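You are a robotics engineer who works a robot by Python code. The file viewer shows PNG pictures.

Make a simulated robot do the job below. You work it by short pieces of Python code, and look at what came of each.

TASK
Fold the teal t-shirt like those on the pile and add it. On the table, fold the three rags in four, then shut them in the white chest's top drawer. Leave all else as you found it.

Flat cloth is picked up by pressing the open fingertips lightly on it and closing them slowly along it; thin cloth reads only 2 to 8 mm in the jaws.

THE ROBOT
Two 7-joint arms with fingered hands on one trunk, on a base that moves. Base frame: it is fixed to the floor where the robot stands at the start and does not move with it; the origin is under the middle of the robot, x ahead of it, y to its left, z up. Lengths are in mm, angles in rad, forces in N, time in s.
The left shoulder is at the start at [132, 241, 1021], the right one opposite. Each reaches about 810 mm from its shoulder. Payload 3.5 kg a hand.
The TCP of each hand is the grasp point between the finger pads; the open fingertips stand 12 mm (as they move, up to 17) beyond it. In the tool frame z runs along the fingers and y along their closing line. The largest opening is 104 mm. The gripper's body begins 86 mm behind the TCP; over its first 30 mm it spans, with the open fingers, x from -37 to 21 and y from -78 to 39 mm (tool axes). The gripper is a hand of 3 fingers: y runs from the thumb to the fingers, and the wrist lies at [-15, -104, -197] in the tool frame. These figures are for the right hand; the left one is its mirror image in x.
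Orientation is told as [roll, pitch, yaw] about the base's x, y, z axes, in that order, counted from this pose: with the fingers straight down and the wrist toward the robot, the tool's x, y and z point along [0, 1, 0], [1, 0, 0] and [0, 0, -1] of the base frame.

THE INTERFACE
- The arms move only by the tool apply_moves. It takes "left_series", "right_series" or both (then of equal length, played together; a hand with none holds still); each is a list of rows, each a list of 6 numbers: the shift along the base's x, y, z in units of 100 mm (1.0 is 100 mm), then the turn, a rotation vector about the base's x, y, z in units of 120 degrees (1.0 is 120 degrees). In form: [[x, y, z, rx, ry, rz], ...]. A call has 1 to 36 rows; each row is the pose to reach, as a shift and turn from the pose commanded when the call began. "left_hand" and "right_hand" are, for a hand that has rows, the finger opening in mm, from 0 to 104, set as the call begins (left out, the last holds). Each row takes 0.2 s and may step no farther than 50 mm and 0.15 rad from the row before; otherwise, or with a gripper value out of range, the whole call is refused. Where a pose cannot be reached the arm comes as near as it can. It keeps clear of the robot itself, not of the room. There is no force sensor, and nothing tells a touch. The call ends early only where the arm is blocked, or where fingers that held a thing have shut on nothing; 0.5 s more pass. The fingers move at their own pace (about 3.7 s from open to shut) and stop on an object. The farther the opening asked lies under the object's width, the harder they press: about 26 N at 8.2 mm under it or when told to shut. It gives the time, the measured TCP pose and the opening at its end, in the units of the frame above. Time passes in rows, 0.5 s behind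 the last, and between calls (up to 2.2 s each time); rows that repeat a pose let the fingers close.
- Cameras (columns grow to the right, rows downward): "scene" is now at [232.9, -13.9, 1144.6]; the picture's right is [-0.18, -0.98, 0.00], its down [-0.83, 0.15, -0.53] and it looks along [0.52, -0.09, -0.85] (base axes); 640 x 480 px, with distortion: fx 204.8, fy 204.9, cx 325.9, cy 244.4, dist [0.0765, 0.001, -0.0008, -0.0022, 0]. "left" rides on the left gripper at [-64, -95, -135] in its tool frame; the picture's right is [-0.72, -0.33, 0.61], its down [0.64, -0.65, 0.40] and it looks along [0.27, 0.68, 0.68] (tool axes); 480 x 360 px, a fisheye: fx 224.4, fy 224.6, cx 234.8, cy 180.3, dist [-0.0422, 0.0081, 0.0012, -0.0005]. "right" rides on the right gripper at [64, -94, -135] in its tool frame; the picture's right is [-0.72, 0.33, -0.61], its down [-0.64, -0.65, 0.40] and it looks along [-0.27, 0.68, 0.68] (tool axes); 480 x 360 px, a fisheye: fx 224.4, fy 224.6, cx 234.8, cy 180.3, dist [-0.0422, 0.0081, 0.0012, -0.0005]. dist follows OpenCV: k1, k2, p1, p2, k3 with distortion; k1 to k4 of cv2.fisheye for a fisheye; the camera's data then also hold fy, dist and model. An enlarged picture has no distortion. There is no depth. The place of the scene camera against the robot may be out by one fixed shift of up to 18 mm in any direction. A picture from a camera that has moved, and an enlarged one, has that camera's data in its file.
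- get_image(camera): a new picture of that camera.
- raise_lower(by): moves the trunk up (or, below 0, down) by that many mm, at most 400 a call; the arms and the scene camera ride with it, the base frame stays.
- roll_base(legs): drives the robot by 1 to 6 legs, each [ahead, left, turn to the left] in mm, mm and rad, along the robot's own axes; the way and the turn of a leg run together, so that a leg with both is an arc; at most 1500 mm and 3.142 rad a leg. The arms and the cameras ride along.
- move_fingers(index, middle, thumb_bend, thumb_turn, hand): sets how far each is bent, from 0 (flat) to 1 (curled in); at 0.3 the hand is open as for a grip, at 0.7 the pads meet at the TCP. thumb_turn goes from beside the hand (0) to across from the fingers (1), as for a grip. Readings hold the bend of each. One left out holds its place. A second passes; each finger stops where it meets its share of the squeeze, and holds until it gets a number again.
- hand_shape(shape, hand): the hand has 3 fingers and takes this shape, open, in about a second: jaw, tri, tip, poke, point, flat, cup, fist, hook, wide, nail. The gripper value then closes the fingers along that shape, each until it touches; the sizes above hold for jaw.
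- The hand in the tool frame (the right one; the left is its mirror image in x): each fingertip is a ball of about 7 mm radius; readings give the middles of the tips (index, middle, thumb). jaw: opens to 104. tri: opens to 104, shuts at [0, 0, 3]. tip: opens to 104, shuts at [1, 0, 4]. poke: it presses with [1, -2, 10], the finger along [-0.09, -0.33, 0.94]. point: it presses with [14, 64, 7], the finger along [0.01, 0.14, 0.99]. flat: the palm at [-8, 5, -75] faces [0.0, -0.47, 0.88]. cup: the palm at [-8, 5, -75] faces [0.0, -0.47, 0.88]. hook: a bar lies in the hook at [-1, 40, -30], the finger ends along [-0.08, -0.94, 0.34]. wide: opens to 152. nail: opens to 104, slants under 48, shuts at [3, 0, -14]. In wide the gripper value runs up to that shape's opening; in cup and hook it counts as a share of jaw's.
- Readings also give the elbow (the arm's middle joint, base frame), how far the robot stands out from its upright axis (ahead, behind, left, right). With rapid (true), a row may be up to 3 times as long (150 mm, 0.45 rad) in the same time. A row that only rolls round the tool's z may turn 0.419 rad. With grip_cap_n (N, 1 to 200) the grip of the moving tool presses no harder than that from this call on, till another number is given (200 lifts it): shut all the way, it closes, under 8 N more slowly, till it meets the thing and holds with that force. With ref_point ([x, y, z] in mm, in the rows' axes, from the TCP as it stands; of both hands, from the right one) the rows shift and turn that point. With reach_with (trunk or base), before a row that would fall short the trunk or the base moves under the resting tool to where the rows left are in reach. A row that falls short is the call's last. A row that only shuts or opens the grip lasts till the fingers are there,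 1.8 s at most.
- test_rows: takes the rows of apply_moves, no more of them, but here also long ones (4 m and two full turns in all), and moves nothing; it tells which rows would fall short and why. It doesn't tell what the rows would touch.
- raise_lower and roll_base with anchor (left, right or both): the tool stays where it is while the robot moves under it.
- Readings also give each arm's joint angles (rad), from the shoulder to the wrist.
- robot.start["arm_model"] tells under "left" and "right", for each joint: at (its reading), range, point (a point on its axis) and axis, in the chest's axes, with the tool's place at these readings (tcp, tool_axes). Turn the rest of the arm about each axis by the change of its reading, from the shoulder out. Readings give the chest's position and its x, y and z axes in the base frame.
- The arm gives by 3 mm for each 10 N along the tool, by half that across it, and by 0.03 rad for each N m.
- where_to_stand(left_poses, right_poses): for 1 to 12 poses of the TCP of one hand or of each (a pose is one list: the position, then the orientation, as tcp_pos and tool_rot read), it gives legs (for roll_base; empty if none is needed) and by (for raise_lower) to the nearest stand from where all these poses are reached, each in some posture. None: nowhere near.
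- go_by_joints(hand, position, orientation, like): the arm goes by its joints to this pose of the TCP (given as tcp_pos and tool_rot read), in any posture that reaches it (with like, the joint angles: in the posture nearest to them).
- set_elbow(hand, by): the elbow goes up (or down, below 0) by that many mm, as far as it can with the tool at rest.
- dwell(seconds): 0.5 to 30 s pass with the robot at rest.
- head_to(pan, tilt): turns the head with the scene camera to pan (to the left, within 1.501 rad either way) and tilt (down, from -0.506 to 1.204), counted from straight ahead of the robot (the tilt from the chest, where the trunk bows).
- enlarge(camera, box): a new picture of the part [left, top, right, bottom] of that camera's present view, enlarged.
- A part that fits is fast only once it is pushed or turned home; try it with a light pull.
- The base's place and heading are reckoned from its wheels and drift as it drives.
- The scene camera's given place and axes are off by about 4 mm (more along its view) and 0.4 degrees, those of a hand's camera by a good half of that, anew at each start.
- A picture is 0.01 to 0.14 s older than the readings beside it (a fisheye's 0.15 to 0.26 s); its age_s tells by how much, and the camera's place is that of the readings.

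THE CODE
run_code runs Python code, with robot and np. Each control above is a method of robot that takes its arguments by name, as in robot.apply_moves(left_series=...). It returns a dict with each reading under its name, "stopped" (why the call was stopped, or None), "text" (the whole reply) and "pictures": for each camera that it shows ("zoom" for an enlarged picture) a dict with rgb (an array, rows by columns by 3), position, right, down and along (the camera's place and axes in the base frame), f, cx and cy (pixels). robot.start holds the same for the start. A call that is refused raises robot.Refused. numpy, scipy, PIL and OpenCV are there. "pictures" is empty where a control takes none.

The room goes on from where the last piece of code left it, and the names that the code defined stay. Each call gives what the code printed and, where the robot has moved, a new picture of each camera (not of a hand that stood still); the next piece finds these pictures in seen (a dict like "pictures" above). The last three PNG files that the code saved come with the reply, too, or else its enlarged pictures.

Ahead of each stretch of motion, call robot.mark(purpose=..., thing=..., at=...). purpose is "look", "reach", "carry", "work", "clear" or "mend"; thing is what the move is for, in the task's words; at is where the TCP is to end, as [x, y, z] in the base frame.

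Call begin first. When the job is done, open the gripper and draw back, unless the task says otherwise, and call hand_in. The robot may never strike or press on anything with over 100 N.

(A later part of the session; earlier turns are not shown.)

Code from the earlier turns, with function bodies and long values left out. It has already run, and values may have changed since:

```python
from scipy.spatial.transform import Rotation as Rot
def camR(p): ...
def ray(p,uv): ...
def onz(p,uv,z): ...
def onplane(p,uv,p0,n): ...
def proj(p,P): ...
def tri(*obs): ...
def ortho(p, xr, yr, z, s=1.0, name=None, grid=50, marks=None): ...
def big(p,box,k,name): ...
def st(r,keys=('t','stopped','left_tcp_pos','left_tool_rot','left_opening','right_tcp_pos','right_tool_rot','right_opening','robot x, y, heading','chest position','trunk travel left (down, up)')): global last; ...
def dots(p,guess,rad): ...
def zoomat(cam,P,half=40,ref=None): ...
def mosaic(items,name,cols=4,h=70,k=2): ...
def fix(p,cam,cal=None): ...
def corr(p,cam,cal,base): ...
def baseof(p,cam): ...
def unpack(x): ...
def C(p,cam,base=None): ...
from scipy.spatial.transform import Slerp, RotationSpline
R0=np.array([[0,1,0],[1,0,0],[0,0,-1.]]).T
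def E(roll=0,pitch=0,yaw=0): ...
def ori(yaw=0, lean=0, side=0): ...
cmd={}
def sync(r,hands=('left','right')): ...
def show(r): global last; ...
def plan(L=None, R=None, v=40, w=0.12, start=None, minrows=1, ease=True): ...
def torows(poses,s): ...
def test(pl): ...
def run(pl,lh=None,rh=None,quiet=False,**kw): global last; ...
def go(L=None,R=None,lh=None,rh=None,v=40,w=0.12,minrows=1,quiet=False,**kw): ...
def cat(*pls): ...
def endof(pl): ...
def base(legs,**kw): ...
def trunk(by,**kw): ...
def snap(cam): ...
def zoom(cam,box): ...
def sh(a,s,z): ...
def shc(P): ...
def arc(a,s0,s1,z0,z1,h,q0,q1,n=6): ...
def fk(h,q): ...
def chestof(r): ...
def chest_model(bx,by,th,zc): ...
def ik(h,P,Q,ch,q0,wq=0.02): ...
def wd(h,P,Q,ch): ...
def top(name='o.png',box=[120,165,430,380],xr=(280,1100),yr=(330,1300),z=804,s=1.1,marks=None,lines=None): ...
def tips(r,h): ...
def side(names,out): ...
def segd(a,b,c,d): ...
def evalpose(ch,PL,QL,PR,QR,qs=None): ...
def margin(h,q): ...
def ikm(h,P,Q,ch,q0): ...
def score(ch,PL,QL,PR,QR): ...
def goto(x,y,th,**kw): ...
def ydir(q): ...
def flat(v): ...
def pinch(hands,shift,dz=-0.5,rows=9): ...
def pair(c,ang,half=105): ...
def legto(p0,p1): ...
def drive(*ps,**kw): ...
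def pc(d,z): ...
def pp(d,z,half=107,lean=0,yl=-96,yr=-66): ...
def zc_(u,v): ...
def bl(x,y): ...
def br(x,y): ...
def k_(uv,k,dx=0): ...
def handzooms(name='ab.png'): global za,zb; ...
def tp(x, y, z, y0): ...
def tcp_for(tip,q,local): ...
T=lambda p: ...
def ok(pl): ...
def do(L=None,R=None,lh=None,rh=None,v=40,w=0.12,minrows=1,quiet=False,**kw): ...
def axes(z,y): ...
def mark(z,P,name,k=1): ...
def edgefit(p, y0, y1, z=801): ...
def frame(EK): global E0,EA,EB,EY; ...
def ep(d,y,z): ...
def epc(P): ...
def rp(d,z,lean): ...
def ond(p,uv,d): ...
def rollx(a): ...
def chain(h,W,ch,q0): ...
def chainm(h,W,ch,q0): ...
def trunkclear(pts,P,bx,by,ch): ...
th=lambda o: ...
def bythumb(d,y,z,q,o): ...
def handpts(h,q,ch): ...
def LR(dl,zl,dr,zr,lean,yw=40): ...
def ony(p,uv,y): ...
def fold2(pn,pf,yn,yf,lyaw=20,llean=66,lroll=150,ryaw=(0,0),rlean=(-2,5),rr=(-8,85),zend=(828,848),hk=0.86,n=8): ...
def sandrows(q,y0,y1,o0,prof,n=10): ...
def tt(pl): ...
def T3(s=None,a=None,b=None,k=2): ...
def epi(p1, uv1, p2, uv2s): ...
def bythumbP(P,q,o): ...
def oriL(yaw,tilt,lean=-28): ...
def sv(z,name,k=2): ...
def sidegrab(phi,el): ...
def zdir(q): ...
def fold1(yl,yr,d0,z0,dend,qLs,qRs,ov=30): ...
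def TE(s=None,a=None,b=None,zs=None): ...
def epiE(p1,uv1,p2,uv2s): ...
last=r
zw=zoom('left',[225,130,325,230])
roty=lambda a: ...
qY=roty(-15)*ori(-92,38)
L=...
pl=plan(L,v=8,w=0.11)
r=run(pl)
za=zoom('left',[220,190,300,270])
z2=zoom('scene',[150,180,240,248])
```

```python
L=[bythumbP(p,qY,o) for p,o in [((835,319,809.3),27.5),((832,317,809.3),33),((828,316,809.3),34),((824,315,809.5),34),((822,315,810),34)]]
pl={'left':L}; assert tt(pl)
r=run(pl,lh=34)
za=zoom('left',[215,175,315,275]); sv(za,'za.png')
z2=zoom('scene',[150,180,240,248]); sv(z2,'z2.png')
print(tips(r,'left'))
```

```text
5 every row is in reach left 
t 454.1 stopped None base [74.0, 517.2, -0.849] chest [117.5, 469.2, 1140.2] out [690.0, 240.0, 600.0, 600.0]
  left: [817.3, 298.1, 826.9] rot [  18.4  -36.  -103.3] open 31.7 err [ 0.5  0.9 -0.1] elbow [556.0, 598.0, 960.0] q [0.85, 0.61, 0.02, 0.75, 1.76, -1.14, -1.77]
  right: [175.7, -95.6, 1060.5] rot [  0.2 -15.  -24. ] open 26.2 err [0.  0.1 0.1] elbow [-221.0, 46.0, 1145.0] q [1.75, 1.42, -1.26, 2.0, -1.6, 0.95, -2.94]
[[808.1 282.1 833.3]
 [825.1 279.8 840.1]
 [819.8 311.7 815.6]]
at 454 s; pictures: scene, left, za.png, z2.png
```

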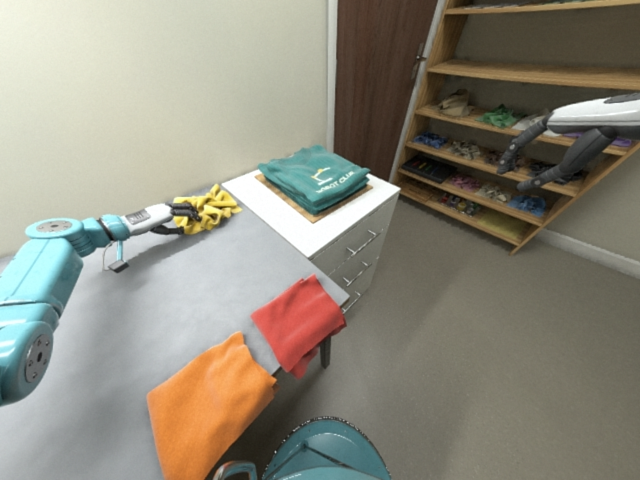

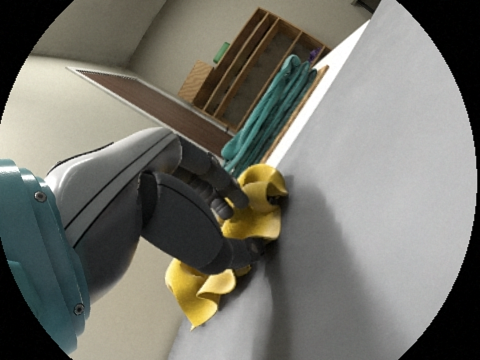

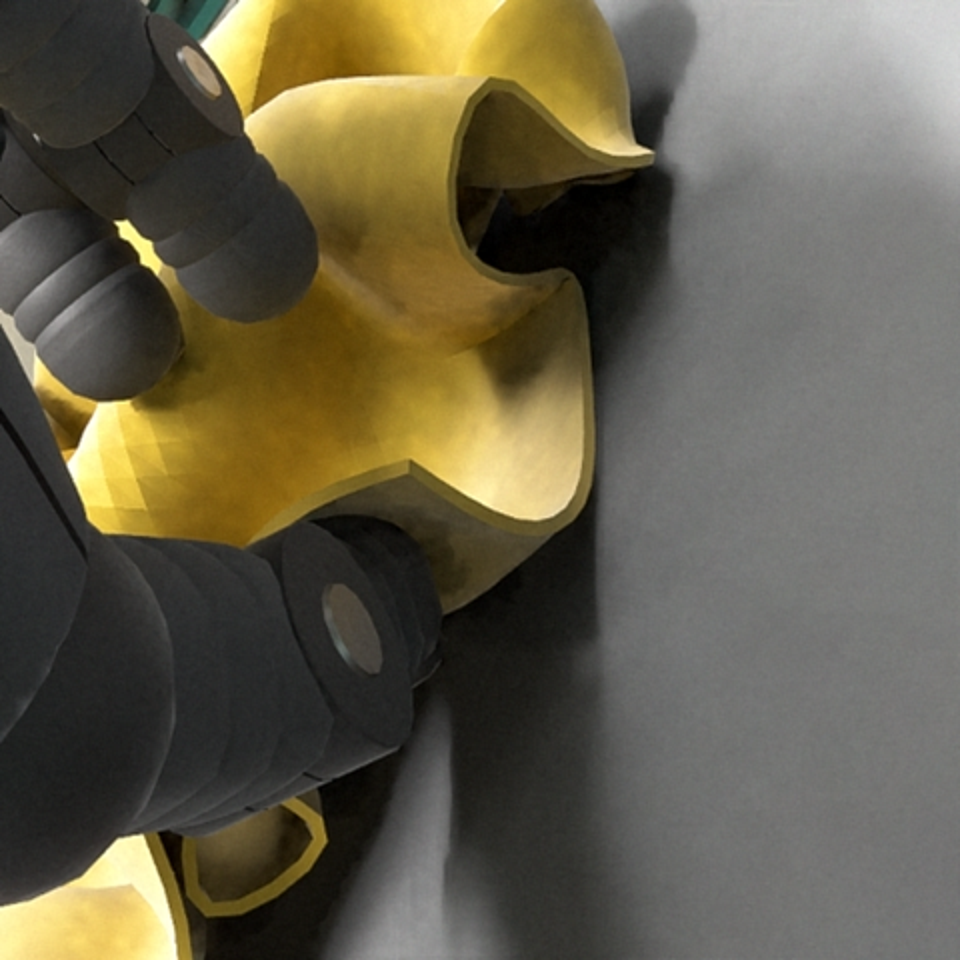

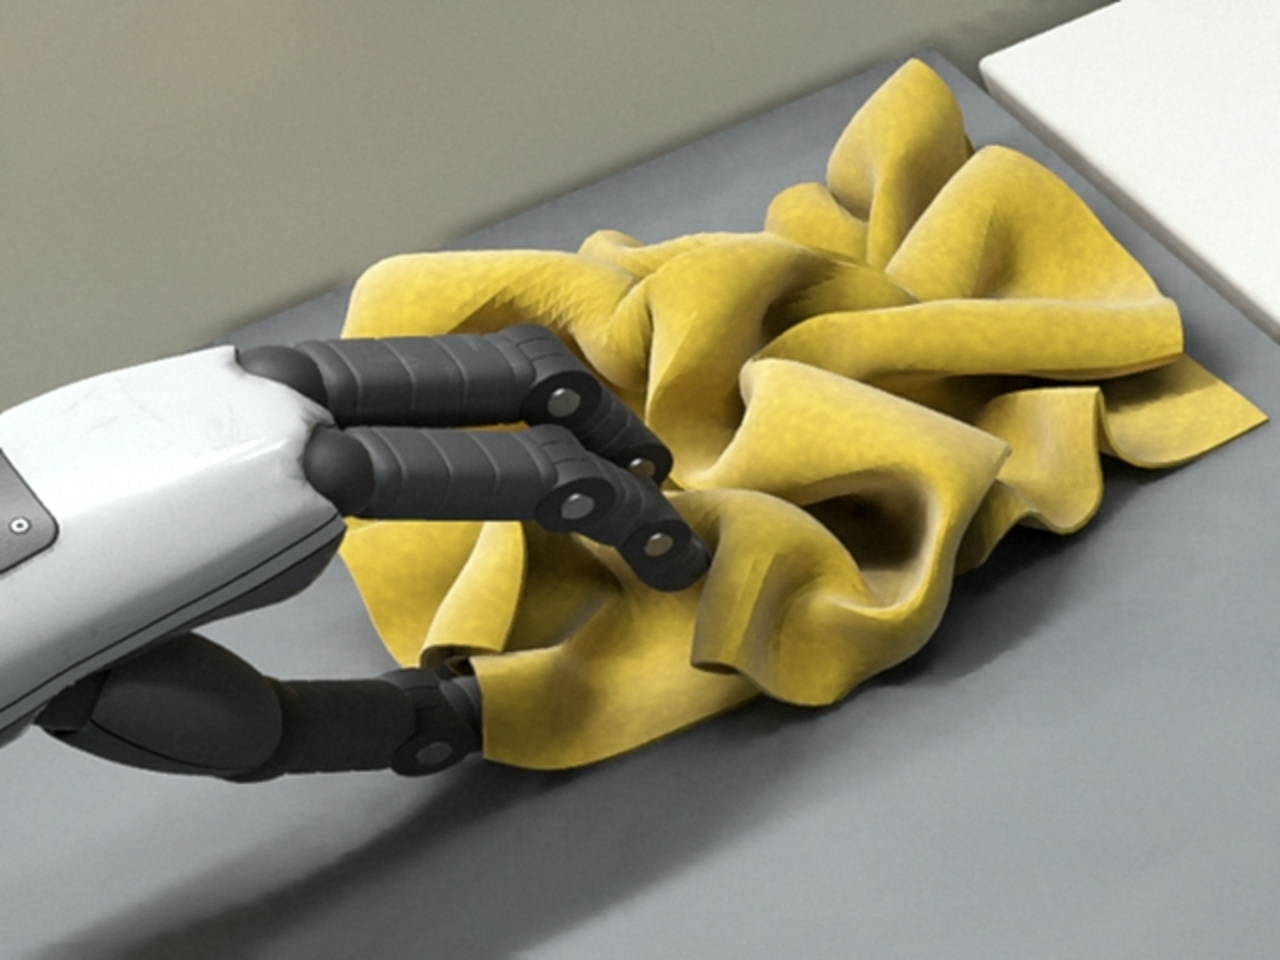

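```python
print('corner'); c=T3(s=(484,756),a=(409,464)); print(r['left_fingertips'])
epi(za,(300,510),z2,[(484,756),(481,700),(473,660)])
tp=np.array(r['left_fingertips'][2]); print(tp)
# thumb target stays, TCP goes toward it
T0=np.array([818.5,312.5,816.5])
L=[]
for i in range(1,8):
    off=max(8,-tp[1]-2.8*i)
    L.append((tcp_for(T0+[0,0,0.4*i],qY,[0,-off,3]),qY))
pl={'left':L}; assert tt(pl)
r=run(pl,lh=0)
za=zoom('left',[200,160,310,270]); sv(za,'za.png')
z2=zoom('scene',[150,180,240,248]); sv(z2,'z2.png')
print(r['left_fingertips'],tips(r,'left'))
```

```text
corner
[800.3 330.8 822.6] [0.1 0.1]
[[-6.6, 18.1, 3.3], [11.6, 20.7, 2.5], [-1.0, -17.8, 0.7]]
(300, 510) [810.6 324.9 825.6] [0. 0.]
[ -1.  -17.8   0.7]
7 every row is in reach left 
t 456.2 stopped None base [74.0, 517.2, -0.849] chest [117.6, 469.2, 1140.2] out [680.0, 240.0, 610.0, 600.0]
  left: [817.2, 308.9, 826.6] rot [  18.3  -36.  -103.2] open 0.0 err [0.7 0.9 0.3] elbow [555.0, 606.0, 957.0] q [0.82, 0.63, 0.03, 0.78, 1.77, -1.15, -1.76]
  right: [175.8, -95.7, 1060.4] rot [  0.2 -15.  -24. ] open 26.2 err [0.1 0.  0. ] elbow [-221.0, 46.0, 1145.0] q [1.75, 1.42, -1.26, 2.0, -1.6, 0.95, -2.94]
[[-7.0, 5.1, 5.5], [11.4, 2.8, 4.6], [0.0, -8.6, 4.9]] [[810.5 301.8 823.6]
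 [828.5 303.4 827.6]
 [819.7 312.7 817.8]]
at 457 s; pictures: scene, left, za.png, z2.png
```

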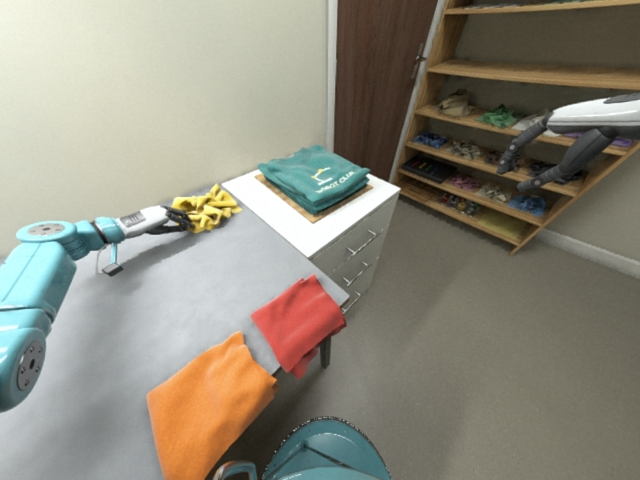

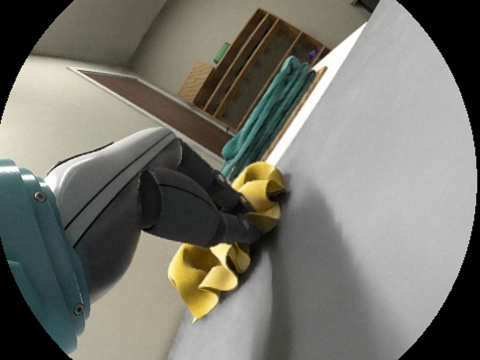

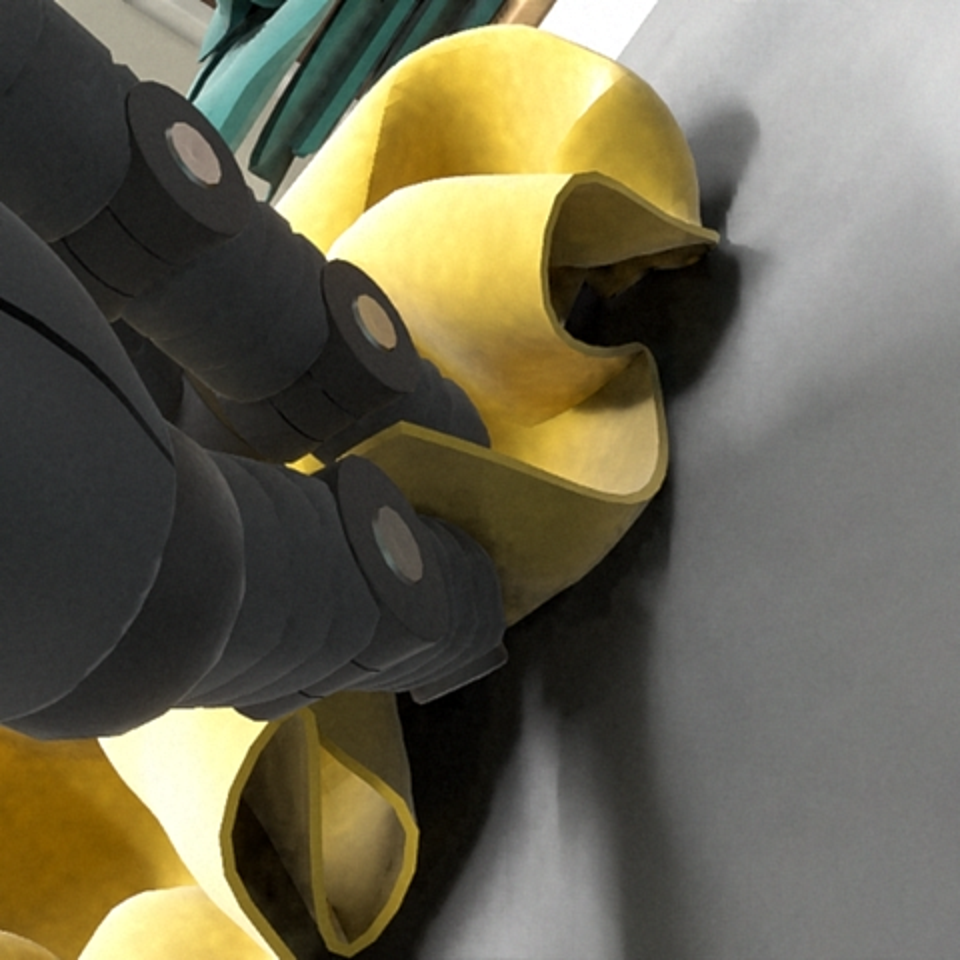

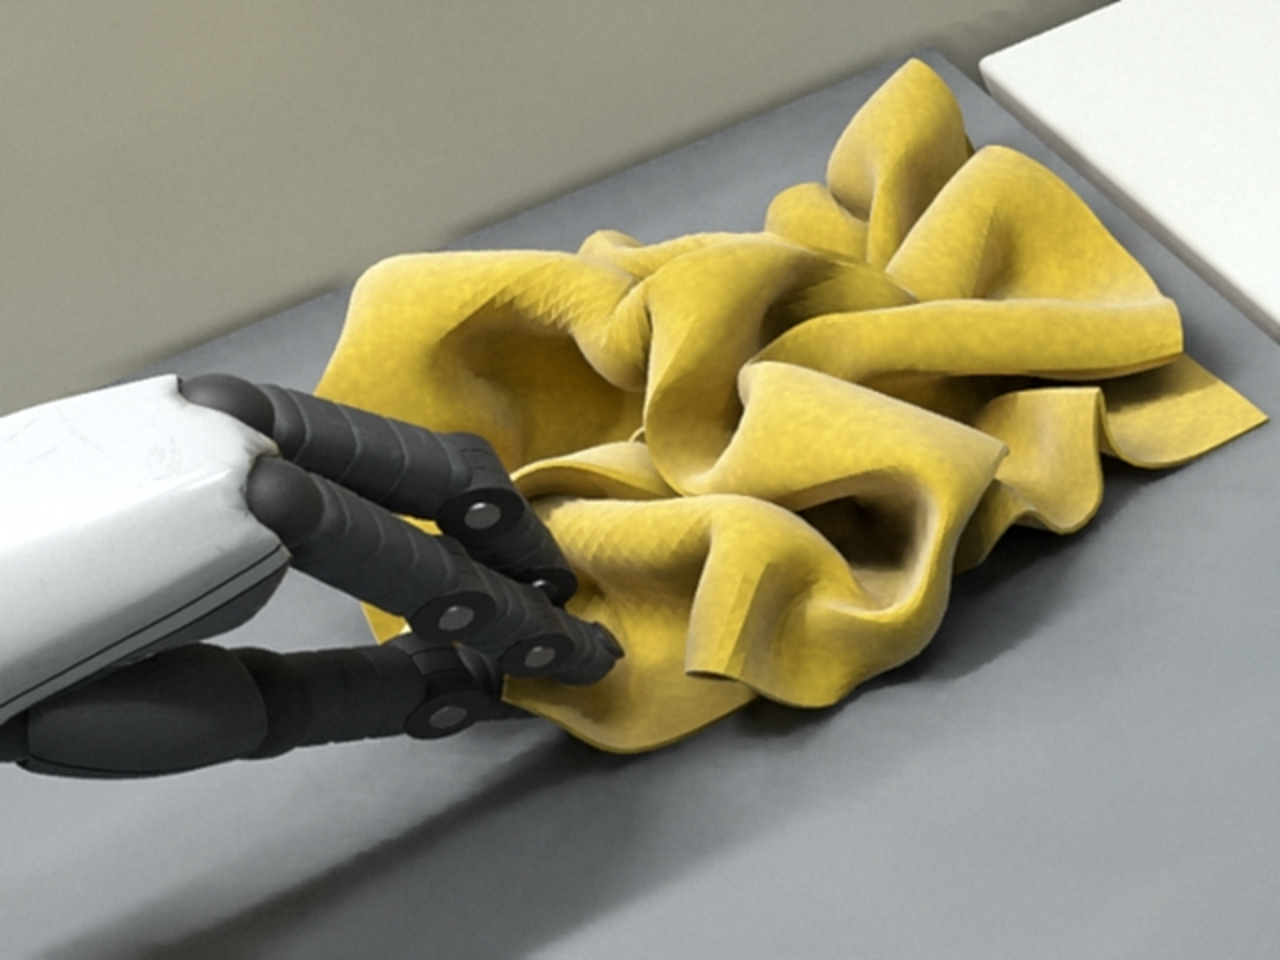

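```python
def desc(q):
    M=q.as_matrix()@R0; return 'z'+str(M[:,2].round(2).tolist())+' y'+str(M[:,1].round(2).tolist())
for k,v in list(globals().items()):
    try:
        if isinstance(v,Rot) and v.single: print(k,desc(v))
        elif isinstance(v,(list,tuple)) and len(v)>0 and all(isinstance(x,Rot) for x in v): print(k,[desc(x) for x in v])
    except Exception as e: pass
```

```text
qL z[0.89, -0.21, 0.4] y[0.22, -0.58, -0.79]
qR z[-0.04, -0.07, -1.0] y[1.0, -0.07, -0.03]
q30 z[-0.47, -0.03, -0.88] y[0.88, 0.05, -0.47]
qL0 z[0.89, -0.27, 0.38] y[0.23, -0.46, -0.86]
qG z[0.75, -0.62, -0.22] y[0.64, 0.77, 0.0]
qq z[-0.11, -0.09, -0.99] y[0.78, 0.61, -0.14]
qE z[0.41, -0.11, -0.91] y[0.88, -0.23, 0.42]
qM z[0.54, -0.52, -0.66] y[0.84, 0.37, 0.4]
Q z[0.14, 0.77, -0.63] y[0.98, -0.02, 0.19]
Qe z[0.83, 0.24, -0.5] y[0.48, 0.14, 0.87]
qe z[0.45, -0.36, -0.82] y[0.45, 0.88, -0.13]
qLh z[0.14, -0.38, -0.92] y[0.45, 0.85, -0.28]
qRh z[0.11, 0.29, -0.95] y[0.98, 0.14, 0.15]
qLs ['z[0.23, -0.38, -0.9] y[0.48, 0.85, -0.23]', 'z[0.18, -0.41, -0.89] y[0.48, 0.83, -0.28]', 'z[0.2, -0.44, -0.88] y[0.49, 0.82, -0.29]', 'z[0.21, -0.46, -0.86] y[0.51, 0.8, -0.31]', 'z[0.22, -0.49, -0.84] y[0.53, 0.79, -0.32]']
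qRs ['z[0.19, 0.33, -0.93] y[0.97, 0.07, 0.23]', 'z[0.31, 0.23, -0.92] y[0.93, 0.14, 0.35]', 'z[0.45, 0.14, -0.88] y[0.84, 0.27, 0.47]', 'z[0.57, 0.19, -0.8] y[0.76, 0.25, 0.6]', 'z[0.67, 0.22, -0.71] y[0.67, 0.22, 0.71]']
qY z[0.18, -0.62, -0.77] y[-0.19, -0.79, 0.59]
at 457 s; pictures: none, as the robot has not moved
```

```python
def rel(P,q=None,b=None):
    b=b if b is not None else last['robot x, y, heading']; Rz=Rot.from_euler('z',b[2]); p=Rz.apply([P[0],P[1],0])+[b[0],b[1],P[2]]
    return p if q is None else (p,Rz*q)
qH=axes([0.42,-0.45,-0.79],[0.88,0.08,0.42])
PH,QH=rel((560,215,1305),qH); print(PH,desc(QH))
S=Slerp([0,1],Rot.concatenate([qY,QH]))
L=[([800,310,900],S(0.15)),([720,290,1100],S(0.55)),(PH,QH)]
pl=plan(L,v=42); tt(pl)
ch=chestof(last)
for (q,m,pts) in chainm('left',pl['left'][::3],ch,last['left_joint angles']): print(q.round(2),round(m,2),pts[3].round())
q0=np.array(last['right_joint angles']); qn=q0.copy(); qn[4]+=np.pi; qn[5]*=-1; qn[6]+=np.pi
for name,(P,Q) in dict(view=rel((440,-20,1000),sidegrab(45,0)),grab=rel((550,150,980),sidegrab(45,0)),grab2=rel((550,150,980),sidegrab(10,0)),grab3=rel((550,150,980),sidegrab(80,0)),hold=rel((480,-95,1180),axes([0.3,0.5,-0.8],[0.95,0,0.3])),drag=rel((700,-95,915),axes([0.19,0.33,-0.93],[0.97,0.07,0.23])),end=rel((460,-95,824),axes([0.67,0.22,-0.71],[0.67,0.22,0.71]))).items():
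    for qq_ in (q0,qn):
        q,m,pts=ikm('right',P,Q,ch,qq_); print(name,q.round(2),round(m,2),pts[3].round())
```

```text
[ 605.4  238.9 1305. ] z[-0.06, -0.61, -0.79] y[0.66, -0.62, 0.43]
13 every row is in reach left 
[ 0.7  0.7  0.1  1.   1.7 -1.1 -1.5] 0.93 [549. 631. 950.]
[ 0.7  0.8  0.1  1.5  1.5 -1.  -0.7] 0.99 [554. 667. 964.]
[ 0.8  0.9  0.   1.8  1.3 -1.1 -0.1] 0.72 [ 578.  661. 1001.]
[ 1.3  0.8 -0.2  1.9  1.1 -1.4  0.5] 0.61 [ 605.  612. 1063.]
[ 1.9  0.8 -0.7  1.8  1.2 -1.5  1. ] 0.5 [ 609.  584. 1179.]
view [ 1.4  0.4 -2.   2.4 -0.6 -2.  -3. ] 0.0 [  64.   32. 1037.]
view [ 0.7  0.5 -1.3  2.4  2.2  1.5 -0.4] 0.09 [-41. 121. 889.]
grab [ 1.7 -0.2 -2.1  1.6 -0.1 -1.7 -2.6] 0.22 [ 202.  131. 1098.]
grab [ 0.8 -0.1 -1.2  1.6  2.2  1.2 -0.3] 0.28 [114. 206. 897.]
grab2 [ 1.3 -0.4 -1.7  1.2 -0.4 -2.  -3. ] -0.26 [ 214.  214. 1011.]
grab2 [ 1.  -0.4 -1.4  1.2 -0.8 -1.9  3. ] -0.26 [190. 241. 960.]
grab3 [ 1.7  0.2 -2.1  1.7 -0.6 -0.9 -2.5] 0.49 [ 125.   51. 1100.]
grab3 [ 0.7  0.1 -0.9  1.7 -0.1 -0.5  2.1] 0.5 [ 60. 162. 888.]
hold [ 2.   0.9 -1.2  2.3 -2.   1.3 -1.5] 0.21 [ -88.    1. 1197.]
hold [ 2.   0.9 -1.1  2.3  1.1 -1.3  1.6] 0.21 [ -84.   -1. 1190.]
drag [ 1.5  0.5 -1.4  1.4 -2.3  0.8 -2.1] 0.57 [  33.   11. 1072.]
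drag [ 1.5  0.5 -1.3  1.4  0.8 -0.8  1. ] 0.92 [  33.   12. 1065.]
end [-0.1  0.4 -0.3  2.2 -2.9  0.4 -3. ] -0.42 [-163.  255.  858.]
end [ 0.4  0.8 -1.1  2.2  2.3  0.9 -1.7] 0.29 [-150.  118.  912.]
at 457 s; pictures: scene
```

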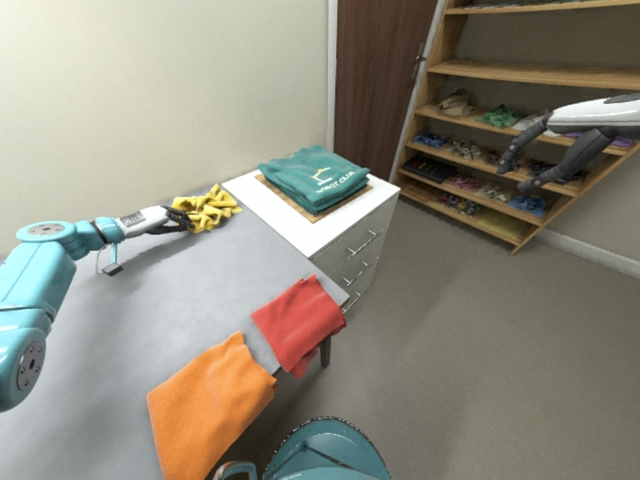

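```python
p0,q0r=cmd['right']
for phi,el in [(70,-15),(80,-25),(60,-10)]:
    PV,QV=rel((490,-70,1010),sidegrab(phi,el)); SR=Slerp([0,1],Rot.concatenate([q0r,QV]))
    R=[(p0+(PV-p0)*t,SR(t)) for t in (0.2,0.62,1)]
    pl=plan(L,R,v=42,w=0.135); tt(pl)
    o=chainm('right',pl['right'][::2]+[pl['right'][-1]],ch,last['right_joint angles']); print(o[-1][0].round(2),min(x[1] for x in o),o[-1][2][3].round())
```

```text
13 every row is in reach left 
[ 0.3  0.1 -0.1  2.4 -2.7  1.2 -1.9] 0.0866432632695604 [-25. 241. 839.]
13 every row is in reach left 
[ 0.6  0.7 -0.4  2.4 -2.4  1.  -1.6] 0.15765901690200845 [-99.  86. 923.]
14 right hand would fall short: row 14 (row 14: the arm would meet the robot's body; short by 8.0 mm and 0.052 rad; another posture of the arm reaches the last pose; with reach_with the robot looks for a place from which the rows are in reach) left 
[ 0.1 -0.3 -0.1  2.5 -2.9  1.1 -2.1] 8.615330671091215e-14 [ 19. 345. 846.]
at 457 s; pictures: scene
```

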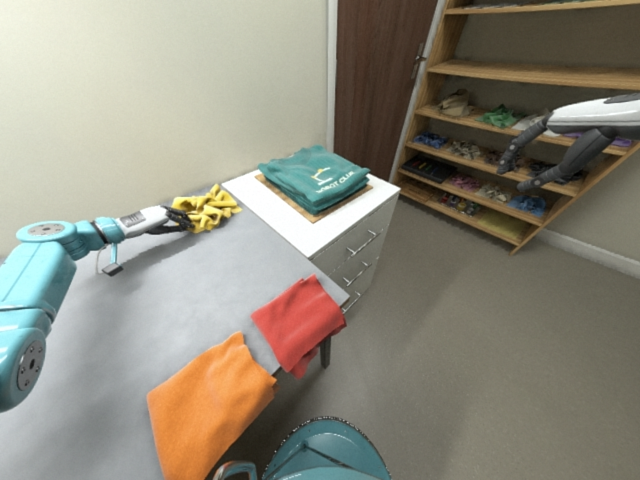

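```python
PV,QV=rel((520,-50,1025),sidegrab(80,-25)); SR=Slerp([0,1],Rot.concatenate([q0r,QV]))
R=[(p0+(PV-p0)*t,SR(t)) for t in (0.2,0.62,1)]
pl=plan(L,R,v=38,w=0.125); assert tt(pl)
robot.mark(purpose='work',thing='yellow rag',at=[float(x) for x in PH])
r=run(pl)
print(r['left_fingertips'])
```

```text
15 every row is in reach left 
t 460.1 stopped None base [74.0, 517.2, -0.849] chest [117.7, 469.1, 1139.6] out [590.0, 240.0, 500.0, 540.0]
  left: [605.5, 239.7, 1305.0] rot [-28.9 -25.5 -43.4] open 0.0 err [0.1 0.8 0. ] elbow [606.0, 550.0, 1159.0] q [1.75, 0.68, -0.45, 1.77, 1.06, -1.65, 0.9]
  right: [379.9, 93.3, 1025.6] rot [ 65.   -0.3 -58.5] open 26.2 err [-0.2 -0.5  0.6] elbow [-98.0, 8.0, 1051.0] q [1.27, 0.93, -1.16, 2.24, -2.58, 0.74, -1.01]
[[-7.0, 3.8, 4.3], [8.5, 2.4, 2.8], [0.4, -5.9, 4.0]]
at 460 s; pictures: scene, right, left
```

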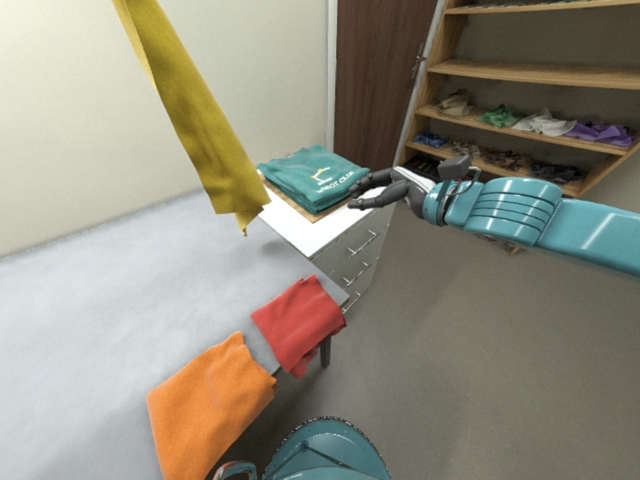

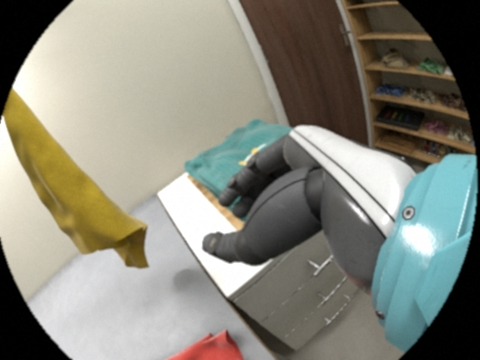

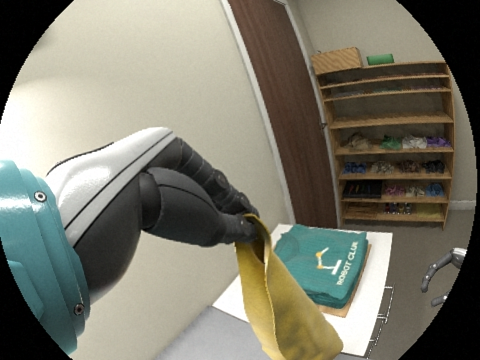

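```python
robot.mark(purpose='carry',thing='yellow rag',at=[455,885,1305])
r=drive((-120,710,-0.07)); last=r
```

```text
t 462.9 stopped None base [-123.8, 714.3, -0.083] chest [-61.1, 710.4, 1139.6] out [590.0, 240.0, 500.0, 540.0]
  left: [448.9, 885.5, 1304.9] rot [-29.  -25.7   0.6] open 0.0 err [0. 0. 0.] elbow [233.0, 1109.0, 1159.0] q [1.74, 0.68, -0.45, 1.77, 1.06, -1.64, 0.89]
  right: [388.3, 623.3, 1025.2] rot [ 64.9  -0.3 -14.4] open 26.2 err [0. 0. 0.] elbow [105.0, 229.0, 1051.0] q [1.27, 0.93, -1.16, 2.25, -2.58, 0.74, -1.01]
at 463 s; pictures: scene, right, left
```

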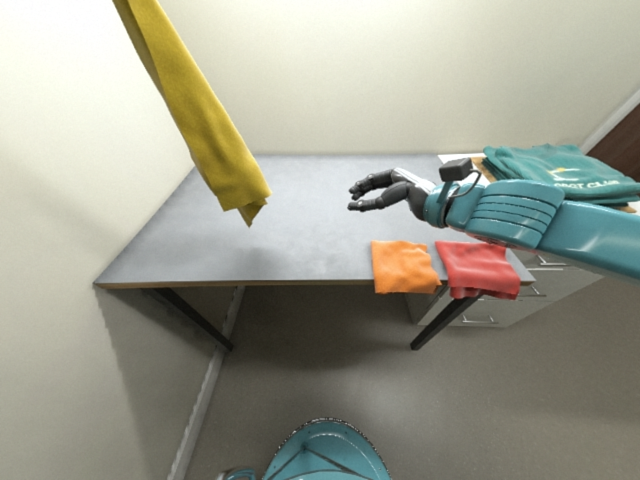

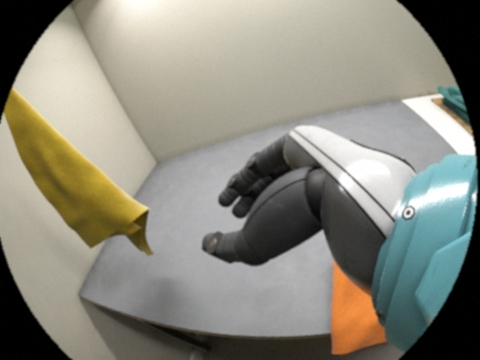

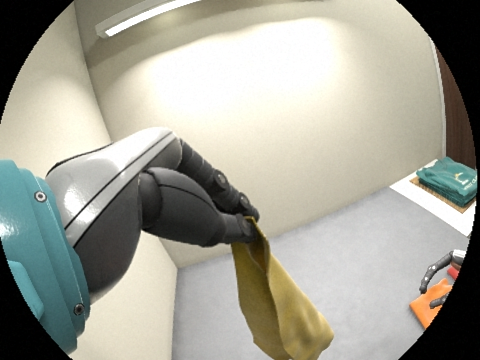

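```python
ze=zoom('scene',[130,215,390,345]); EK,fr=edgefit(ze,600,1000); print(EK,fr); frame(EK)
z2=zoom('scene',[130,95,320,237]); sv(z2,'z2.png')
zb=zoom('right',[10,115,180,285]); sv(zb,'zb.png')
za=zoom('left',[200,190,370,359]); sv(za,'za.png')
```

```text
[  0.1 299. ] 1.0
at 467 s; pictures: z2.png, zb.png, za.png
```

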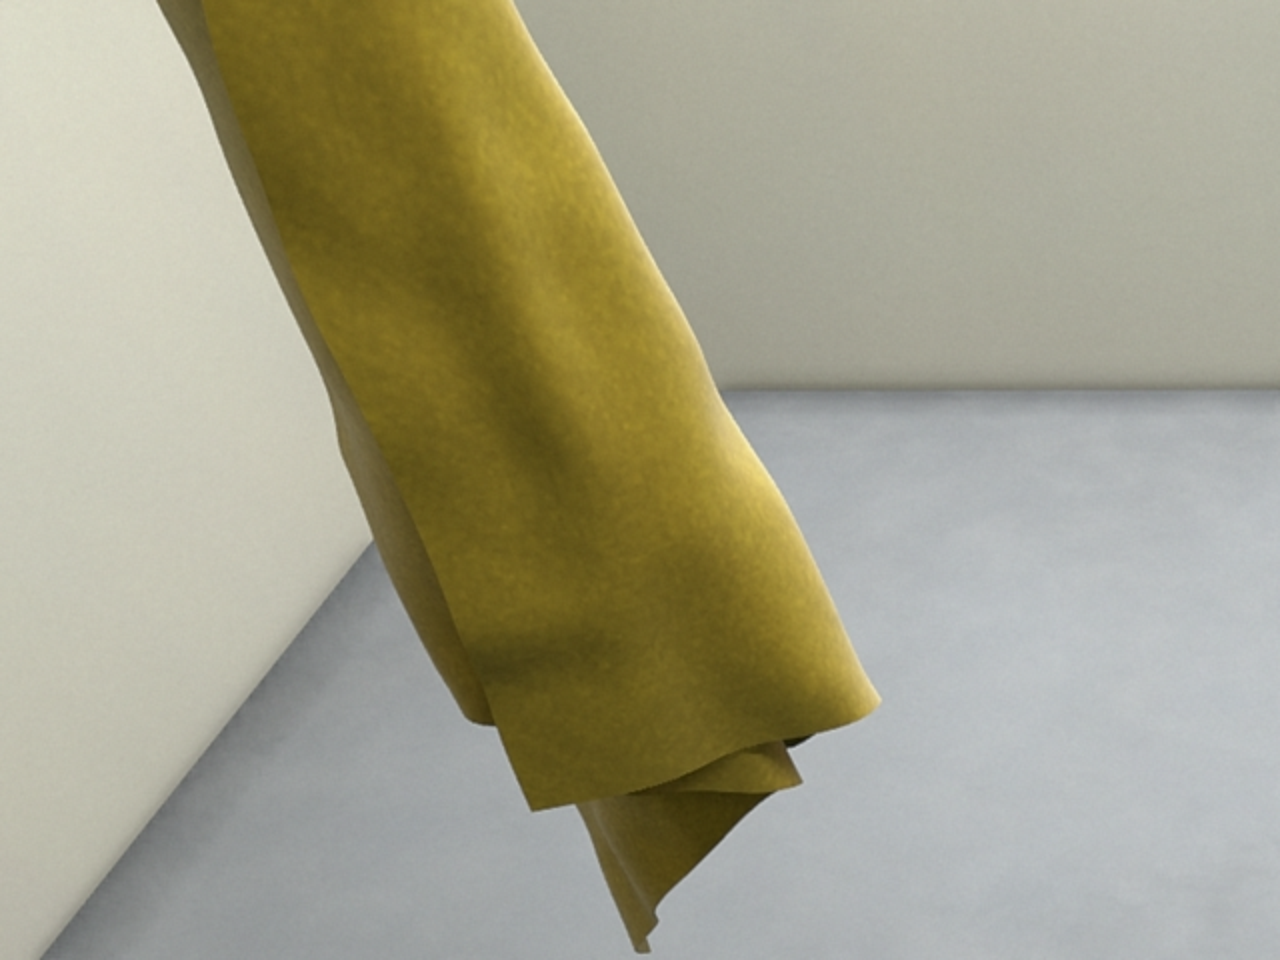

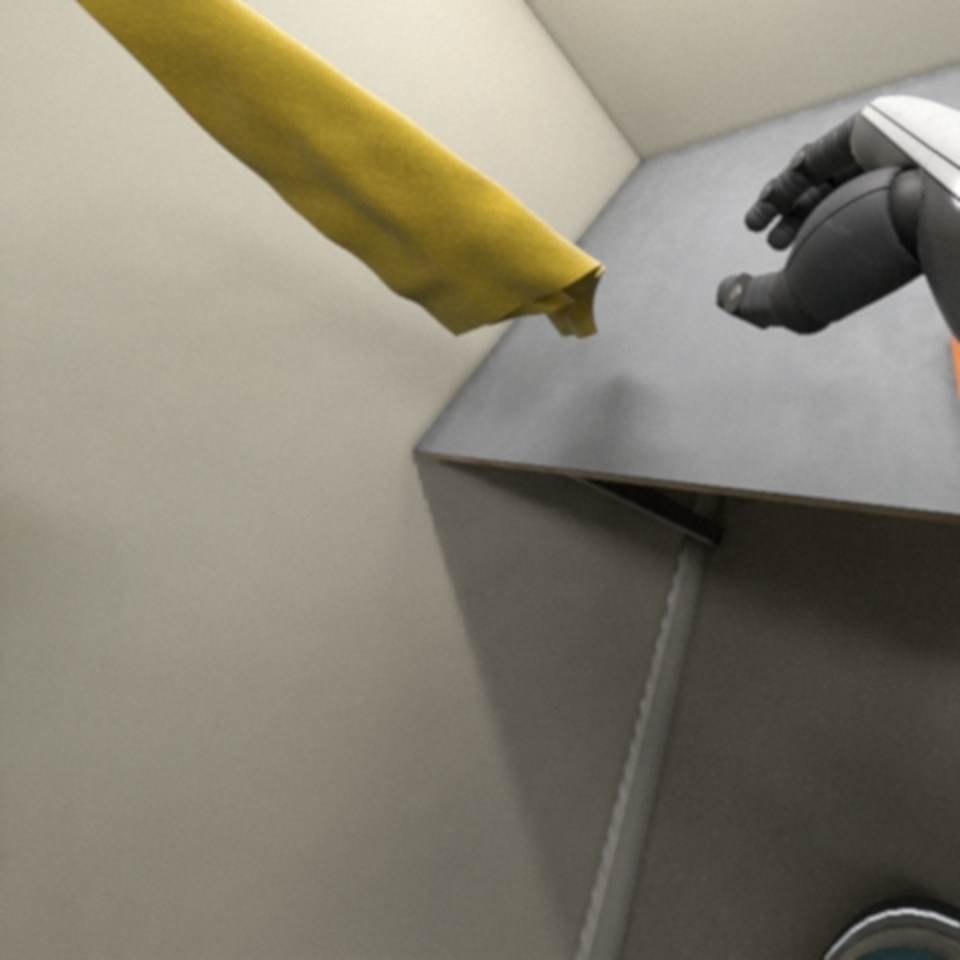

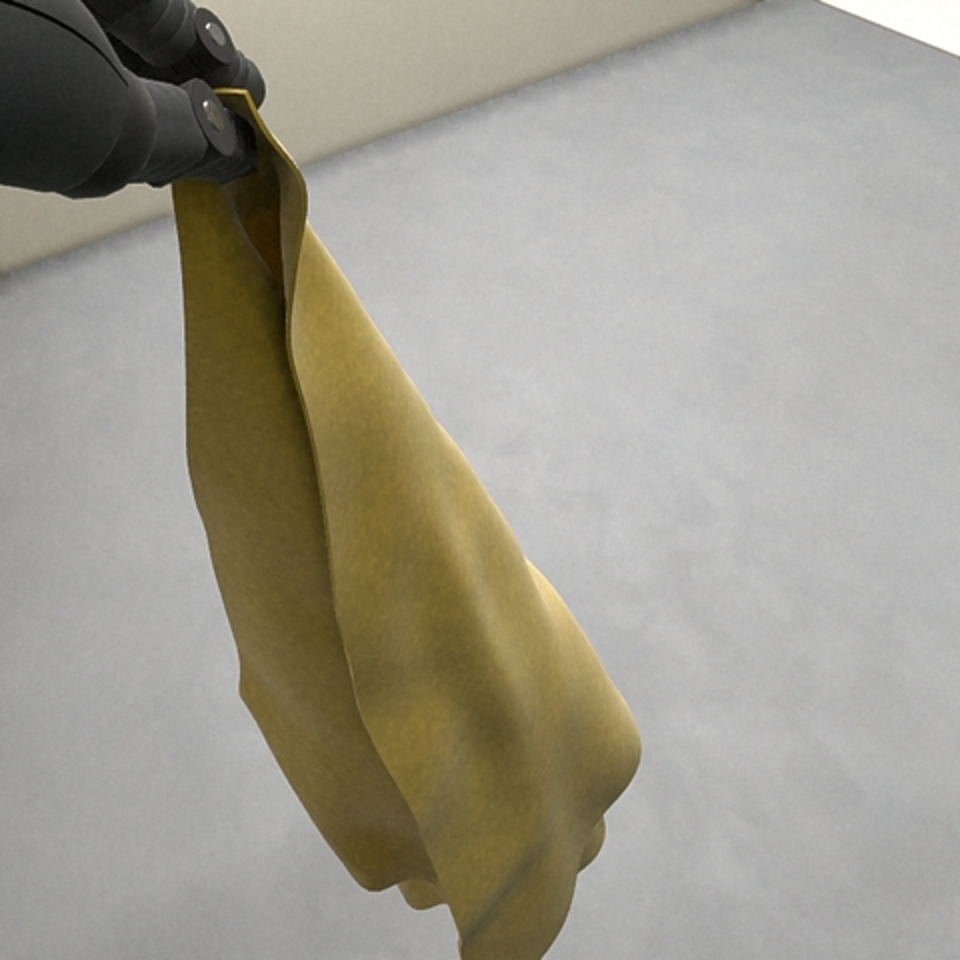

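```python
z2=zoom('scene',[185,160,285,235]); sv(z2,'z2.png')
zb=zoom('right',[60,180,170,290]); sv(zb,'zb.png')
za=zoom('left',[235,270,345,359]); sv(za,'za.png')
```

```text
at 470 s; pictures: z2.png, zb.png, za.png
```

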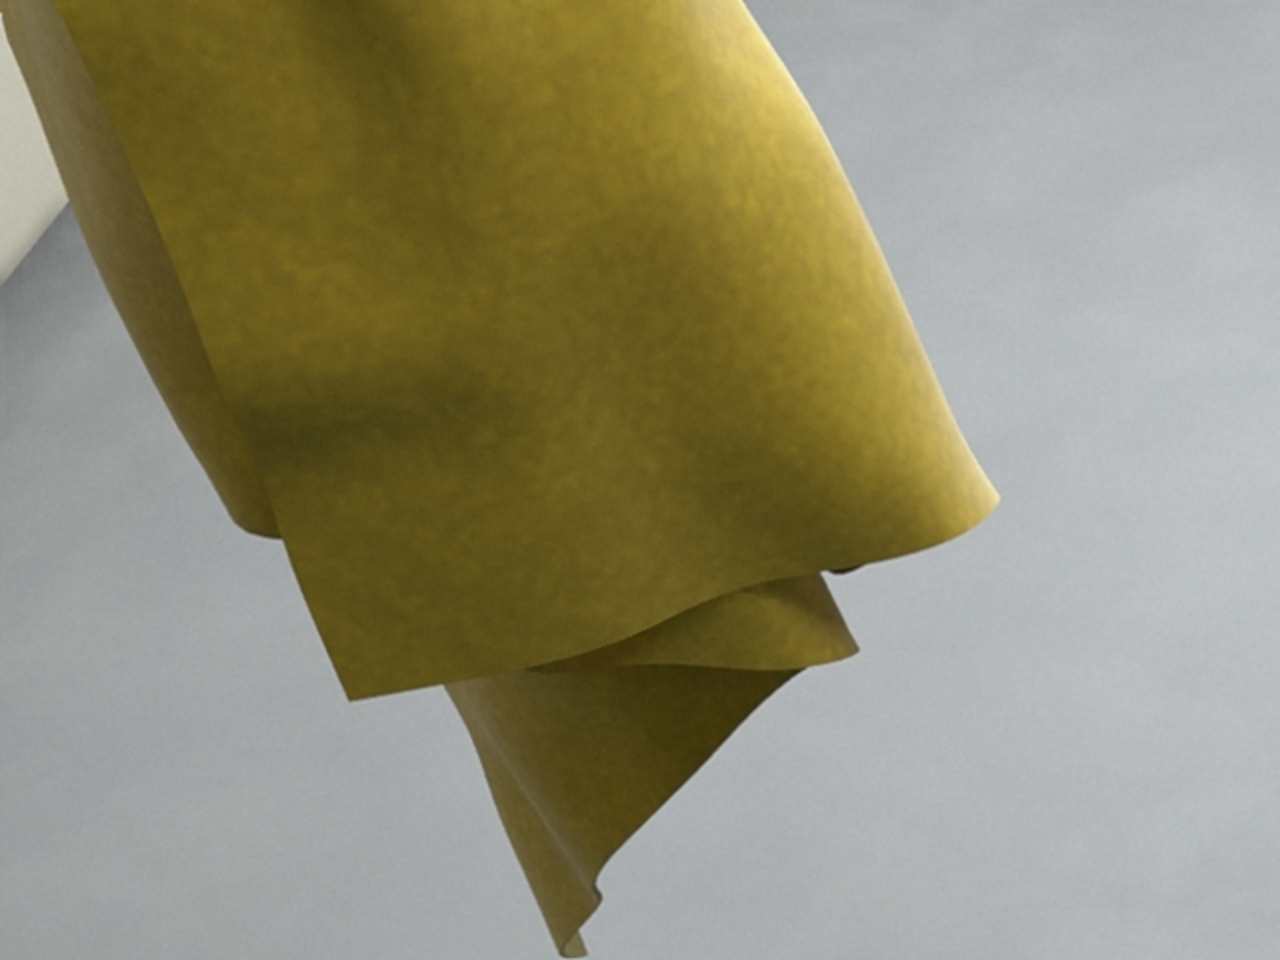

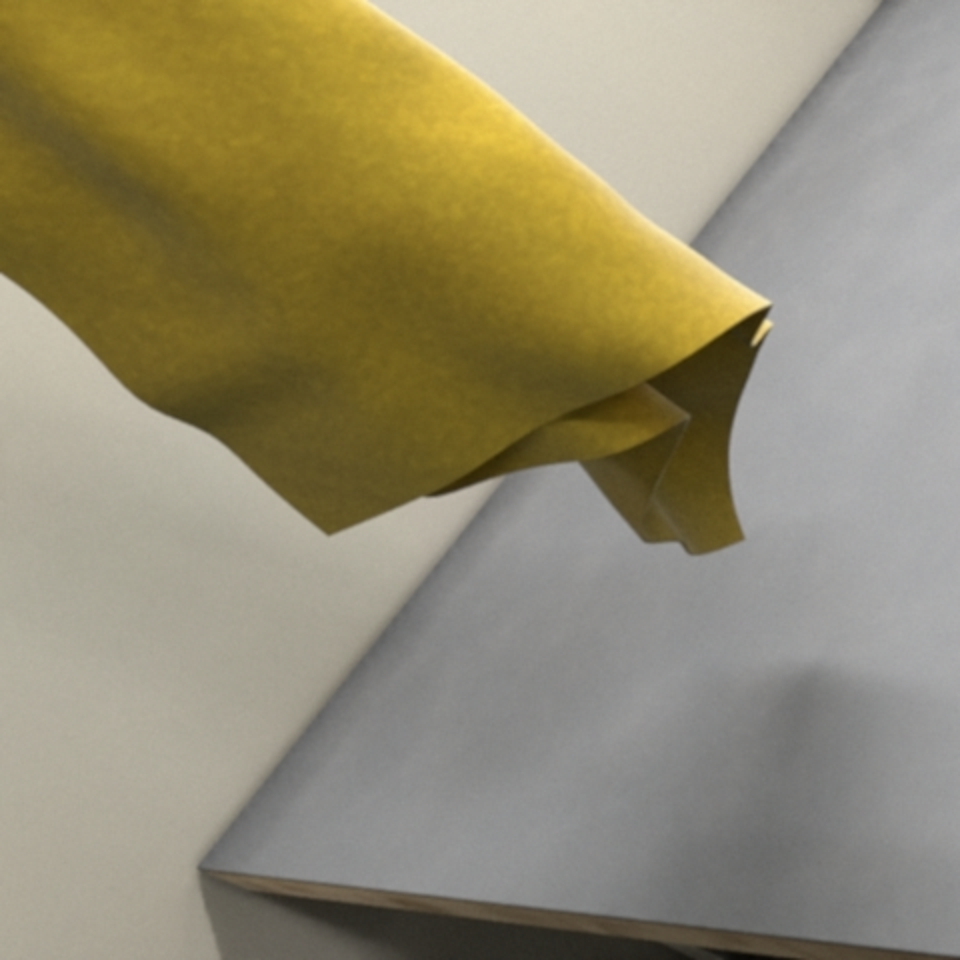

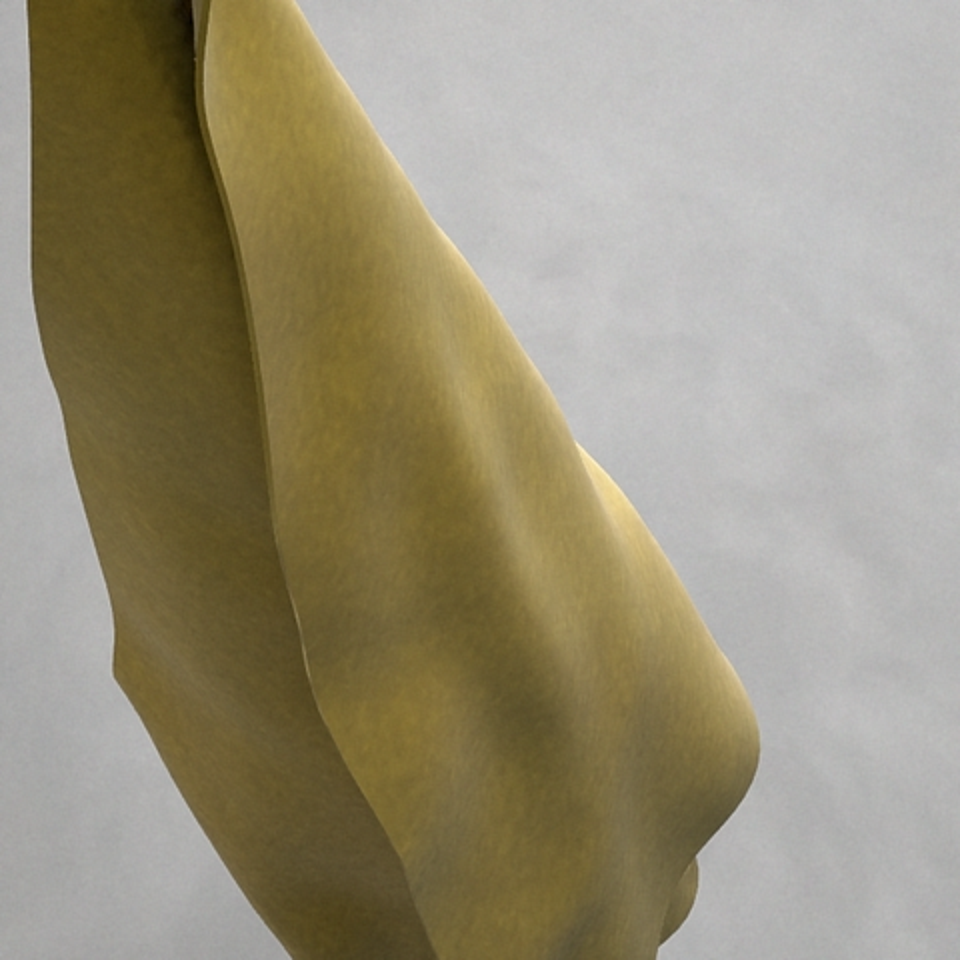

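```python
B=T3(s=(350,701),b=(329,535))
be=[(329,535),(425,495),(540,425),(650,380),(772,304)]
for u in [(440,686),(530,667),(650,628),(760,582),(860,563),(950,540),(999,498)]: epi(z2,u,zb,be)
se=[(329,535),(270,482),(212,435),(140,400),(70,330),(0,272)]
for u in [(315,615),(283,540),(250,430),(200,330),(130,165)]: epi(z2,u,zb,se)
print('inner'); T3(s=(859,651),b=(690,418)); T3(s=(530,669),b=(428,496)); T3(s=(587,955),b=(746,539))
```

```text
[398.4 904.7 993.2] [0.4 0.4]
(440, 686) [416.9 900.1 980.9] [0. 0.]
(530, 667) [411.5 881.8 988.3] [0. 0.]
(650, 628) [416.5 862.8 991. ] [0. 0.]
(760, 582) [461.8 860.5 964.8] [0. 0.]
(860, 563) [451.2 838.1 975.9] [0. 0.]
(950, 540) [447.1 820.3 982.8] [0. 0.]
(999, 498) [474.8 817.7 971. ] [0.1 0.1]
(315, 615) [ 400.4  904.2 1009.1] [0.1 0.1]
(283, 540) [ 401.7  903.9 1022.4] [0. 0.]
(250, 430) [ 399.9  899.4 1043. ] [0. 0.]
(200, 330) [ 401.1  899.9 1058.7] [0. 0.]
(130, 165) [ 404.9  900.2 1081.6] [0. 0.]
inner
[446.6 841.8 959.5] [0.4 0.4]
[408.4 880.4 989.8] [0.4 0.4]
[479.6 932.  853.6] [0.8 0.8]
at 470 s; pictures: none, as the robot has not moved
```

```python
print('D?'); T3(s=(845,572),b=(760,335))
def tq(pl):
    N=len(next(iter(pl.values()))); idx=np.unique(np.linspace(0,N-1,min(N,36)).round().astype(int))
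    t=robot.test_rows(**{h+'_series':torows([pl[h][i] for i in idx],cmd[h]) for h in pl})['text']; return 'every row is in reach' in t
ch=chestof(last)
for P in [(560,215,1305),(580,120,1305),(600,260,1305)]:
    row=[]
    for yw in (70,90,110,130):
        for ln,sd in [(-20,0),(-35,0),(-20,20),(-20,-20),(0,0)]:
            Pq=rel(P,ori(yw,ln,sd)); pl=plan([Pq])
            o=chainm('left',pl['left'][::3]+[pl['left'][-1]],ch,last['left_joint angles'])
            row.append((yw,ln,sd,tq(pl),round(min(x[1] for x in o),2)))
    print(P,[x for x in row if x[3]])
```

```text
D?
[491.7 855.4 944.2] [0.6 0.6]
(560, 215, 1305) [(70, -20, -20, True, np.float64(0.22)), (70, 0, 0, True, np.float64(0.0)), (90, -20, -20, True, np.float64(0.12)), (110, -20, -20, True, np.float64(0.0))]
(580, 120, 1305) [(70, -20, -20, True, np.float64(0.19)), (90, -20, -20, True, np.float64(0.0))]
(600, 260, 1305) [(70, -20, -20, True, np.float64(0.22)), (90, -20, -20, True, np.float64(0.1))]
at 471 s; pictures: scene
```

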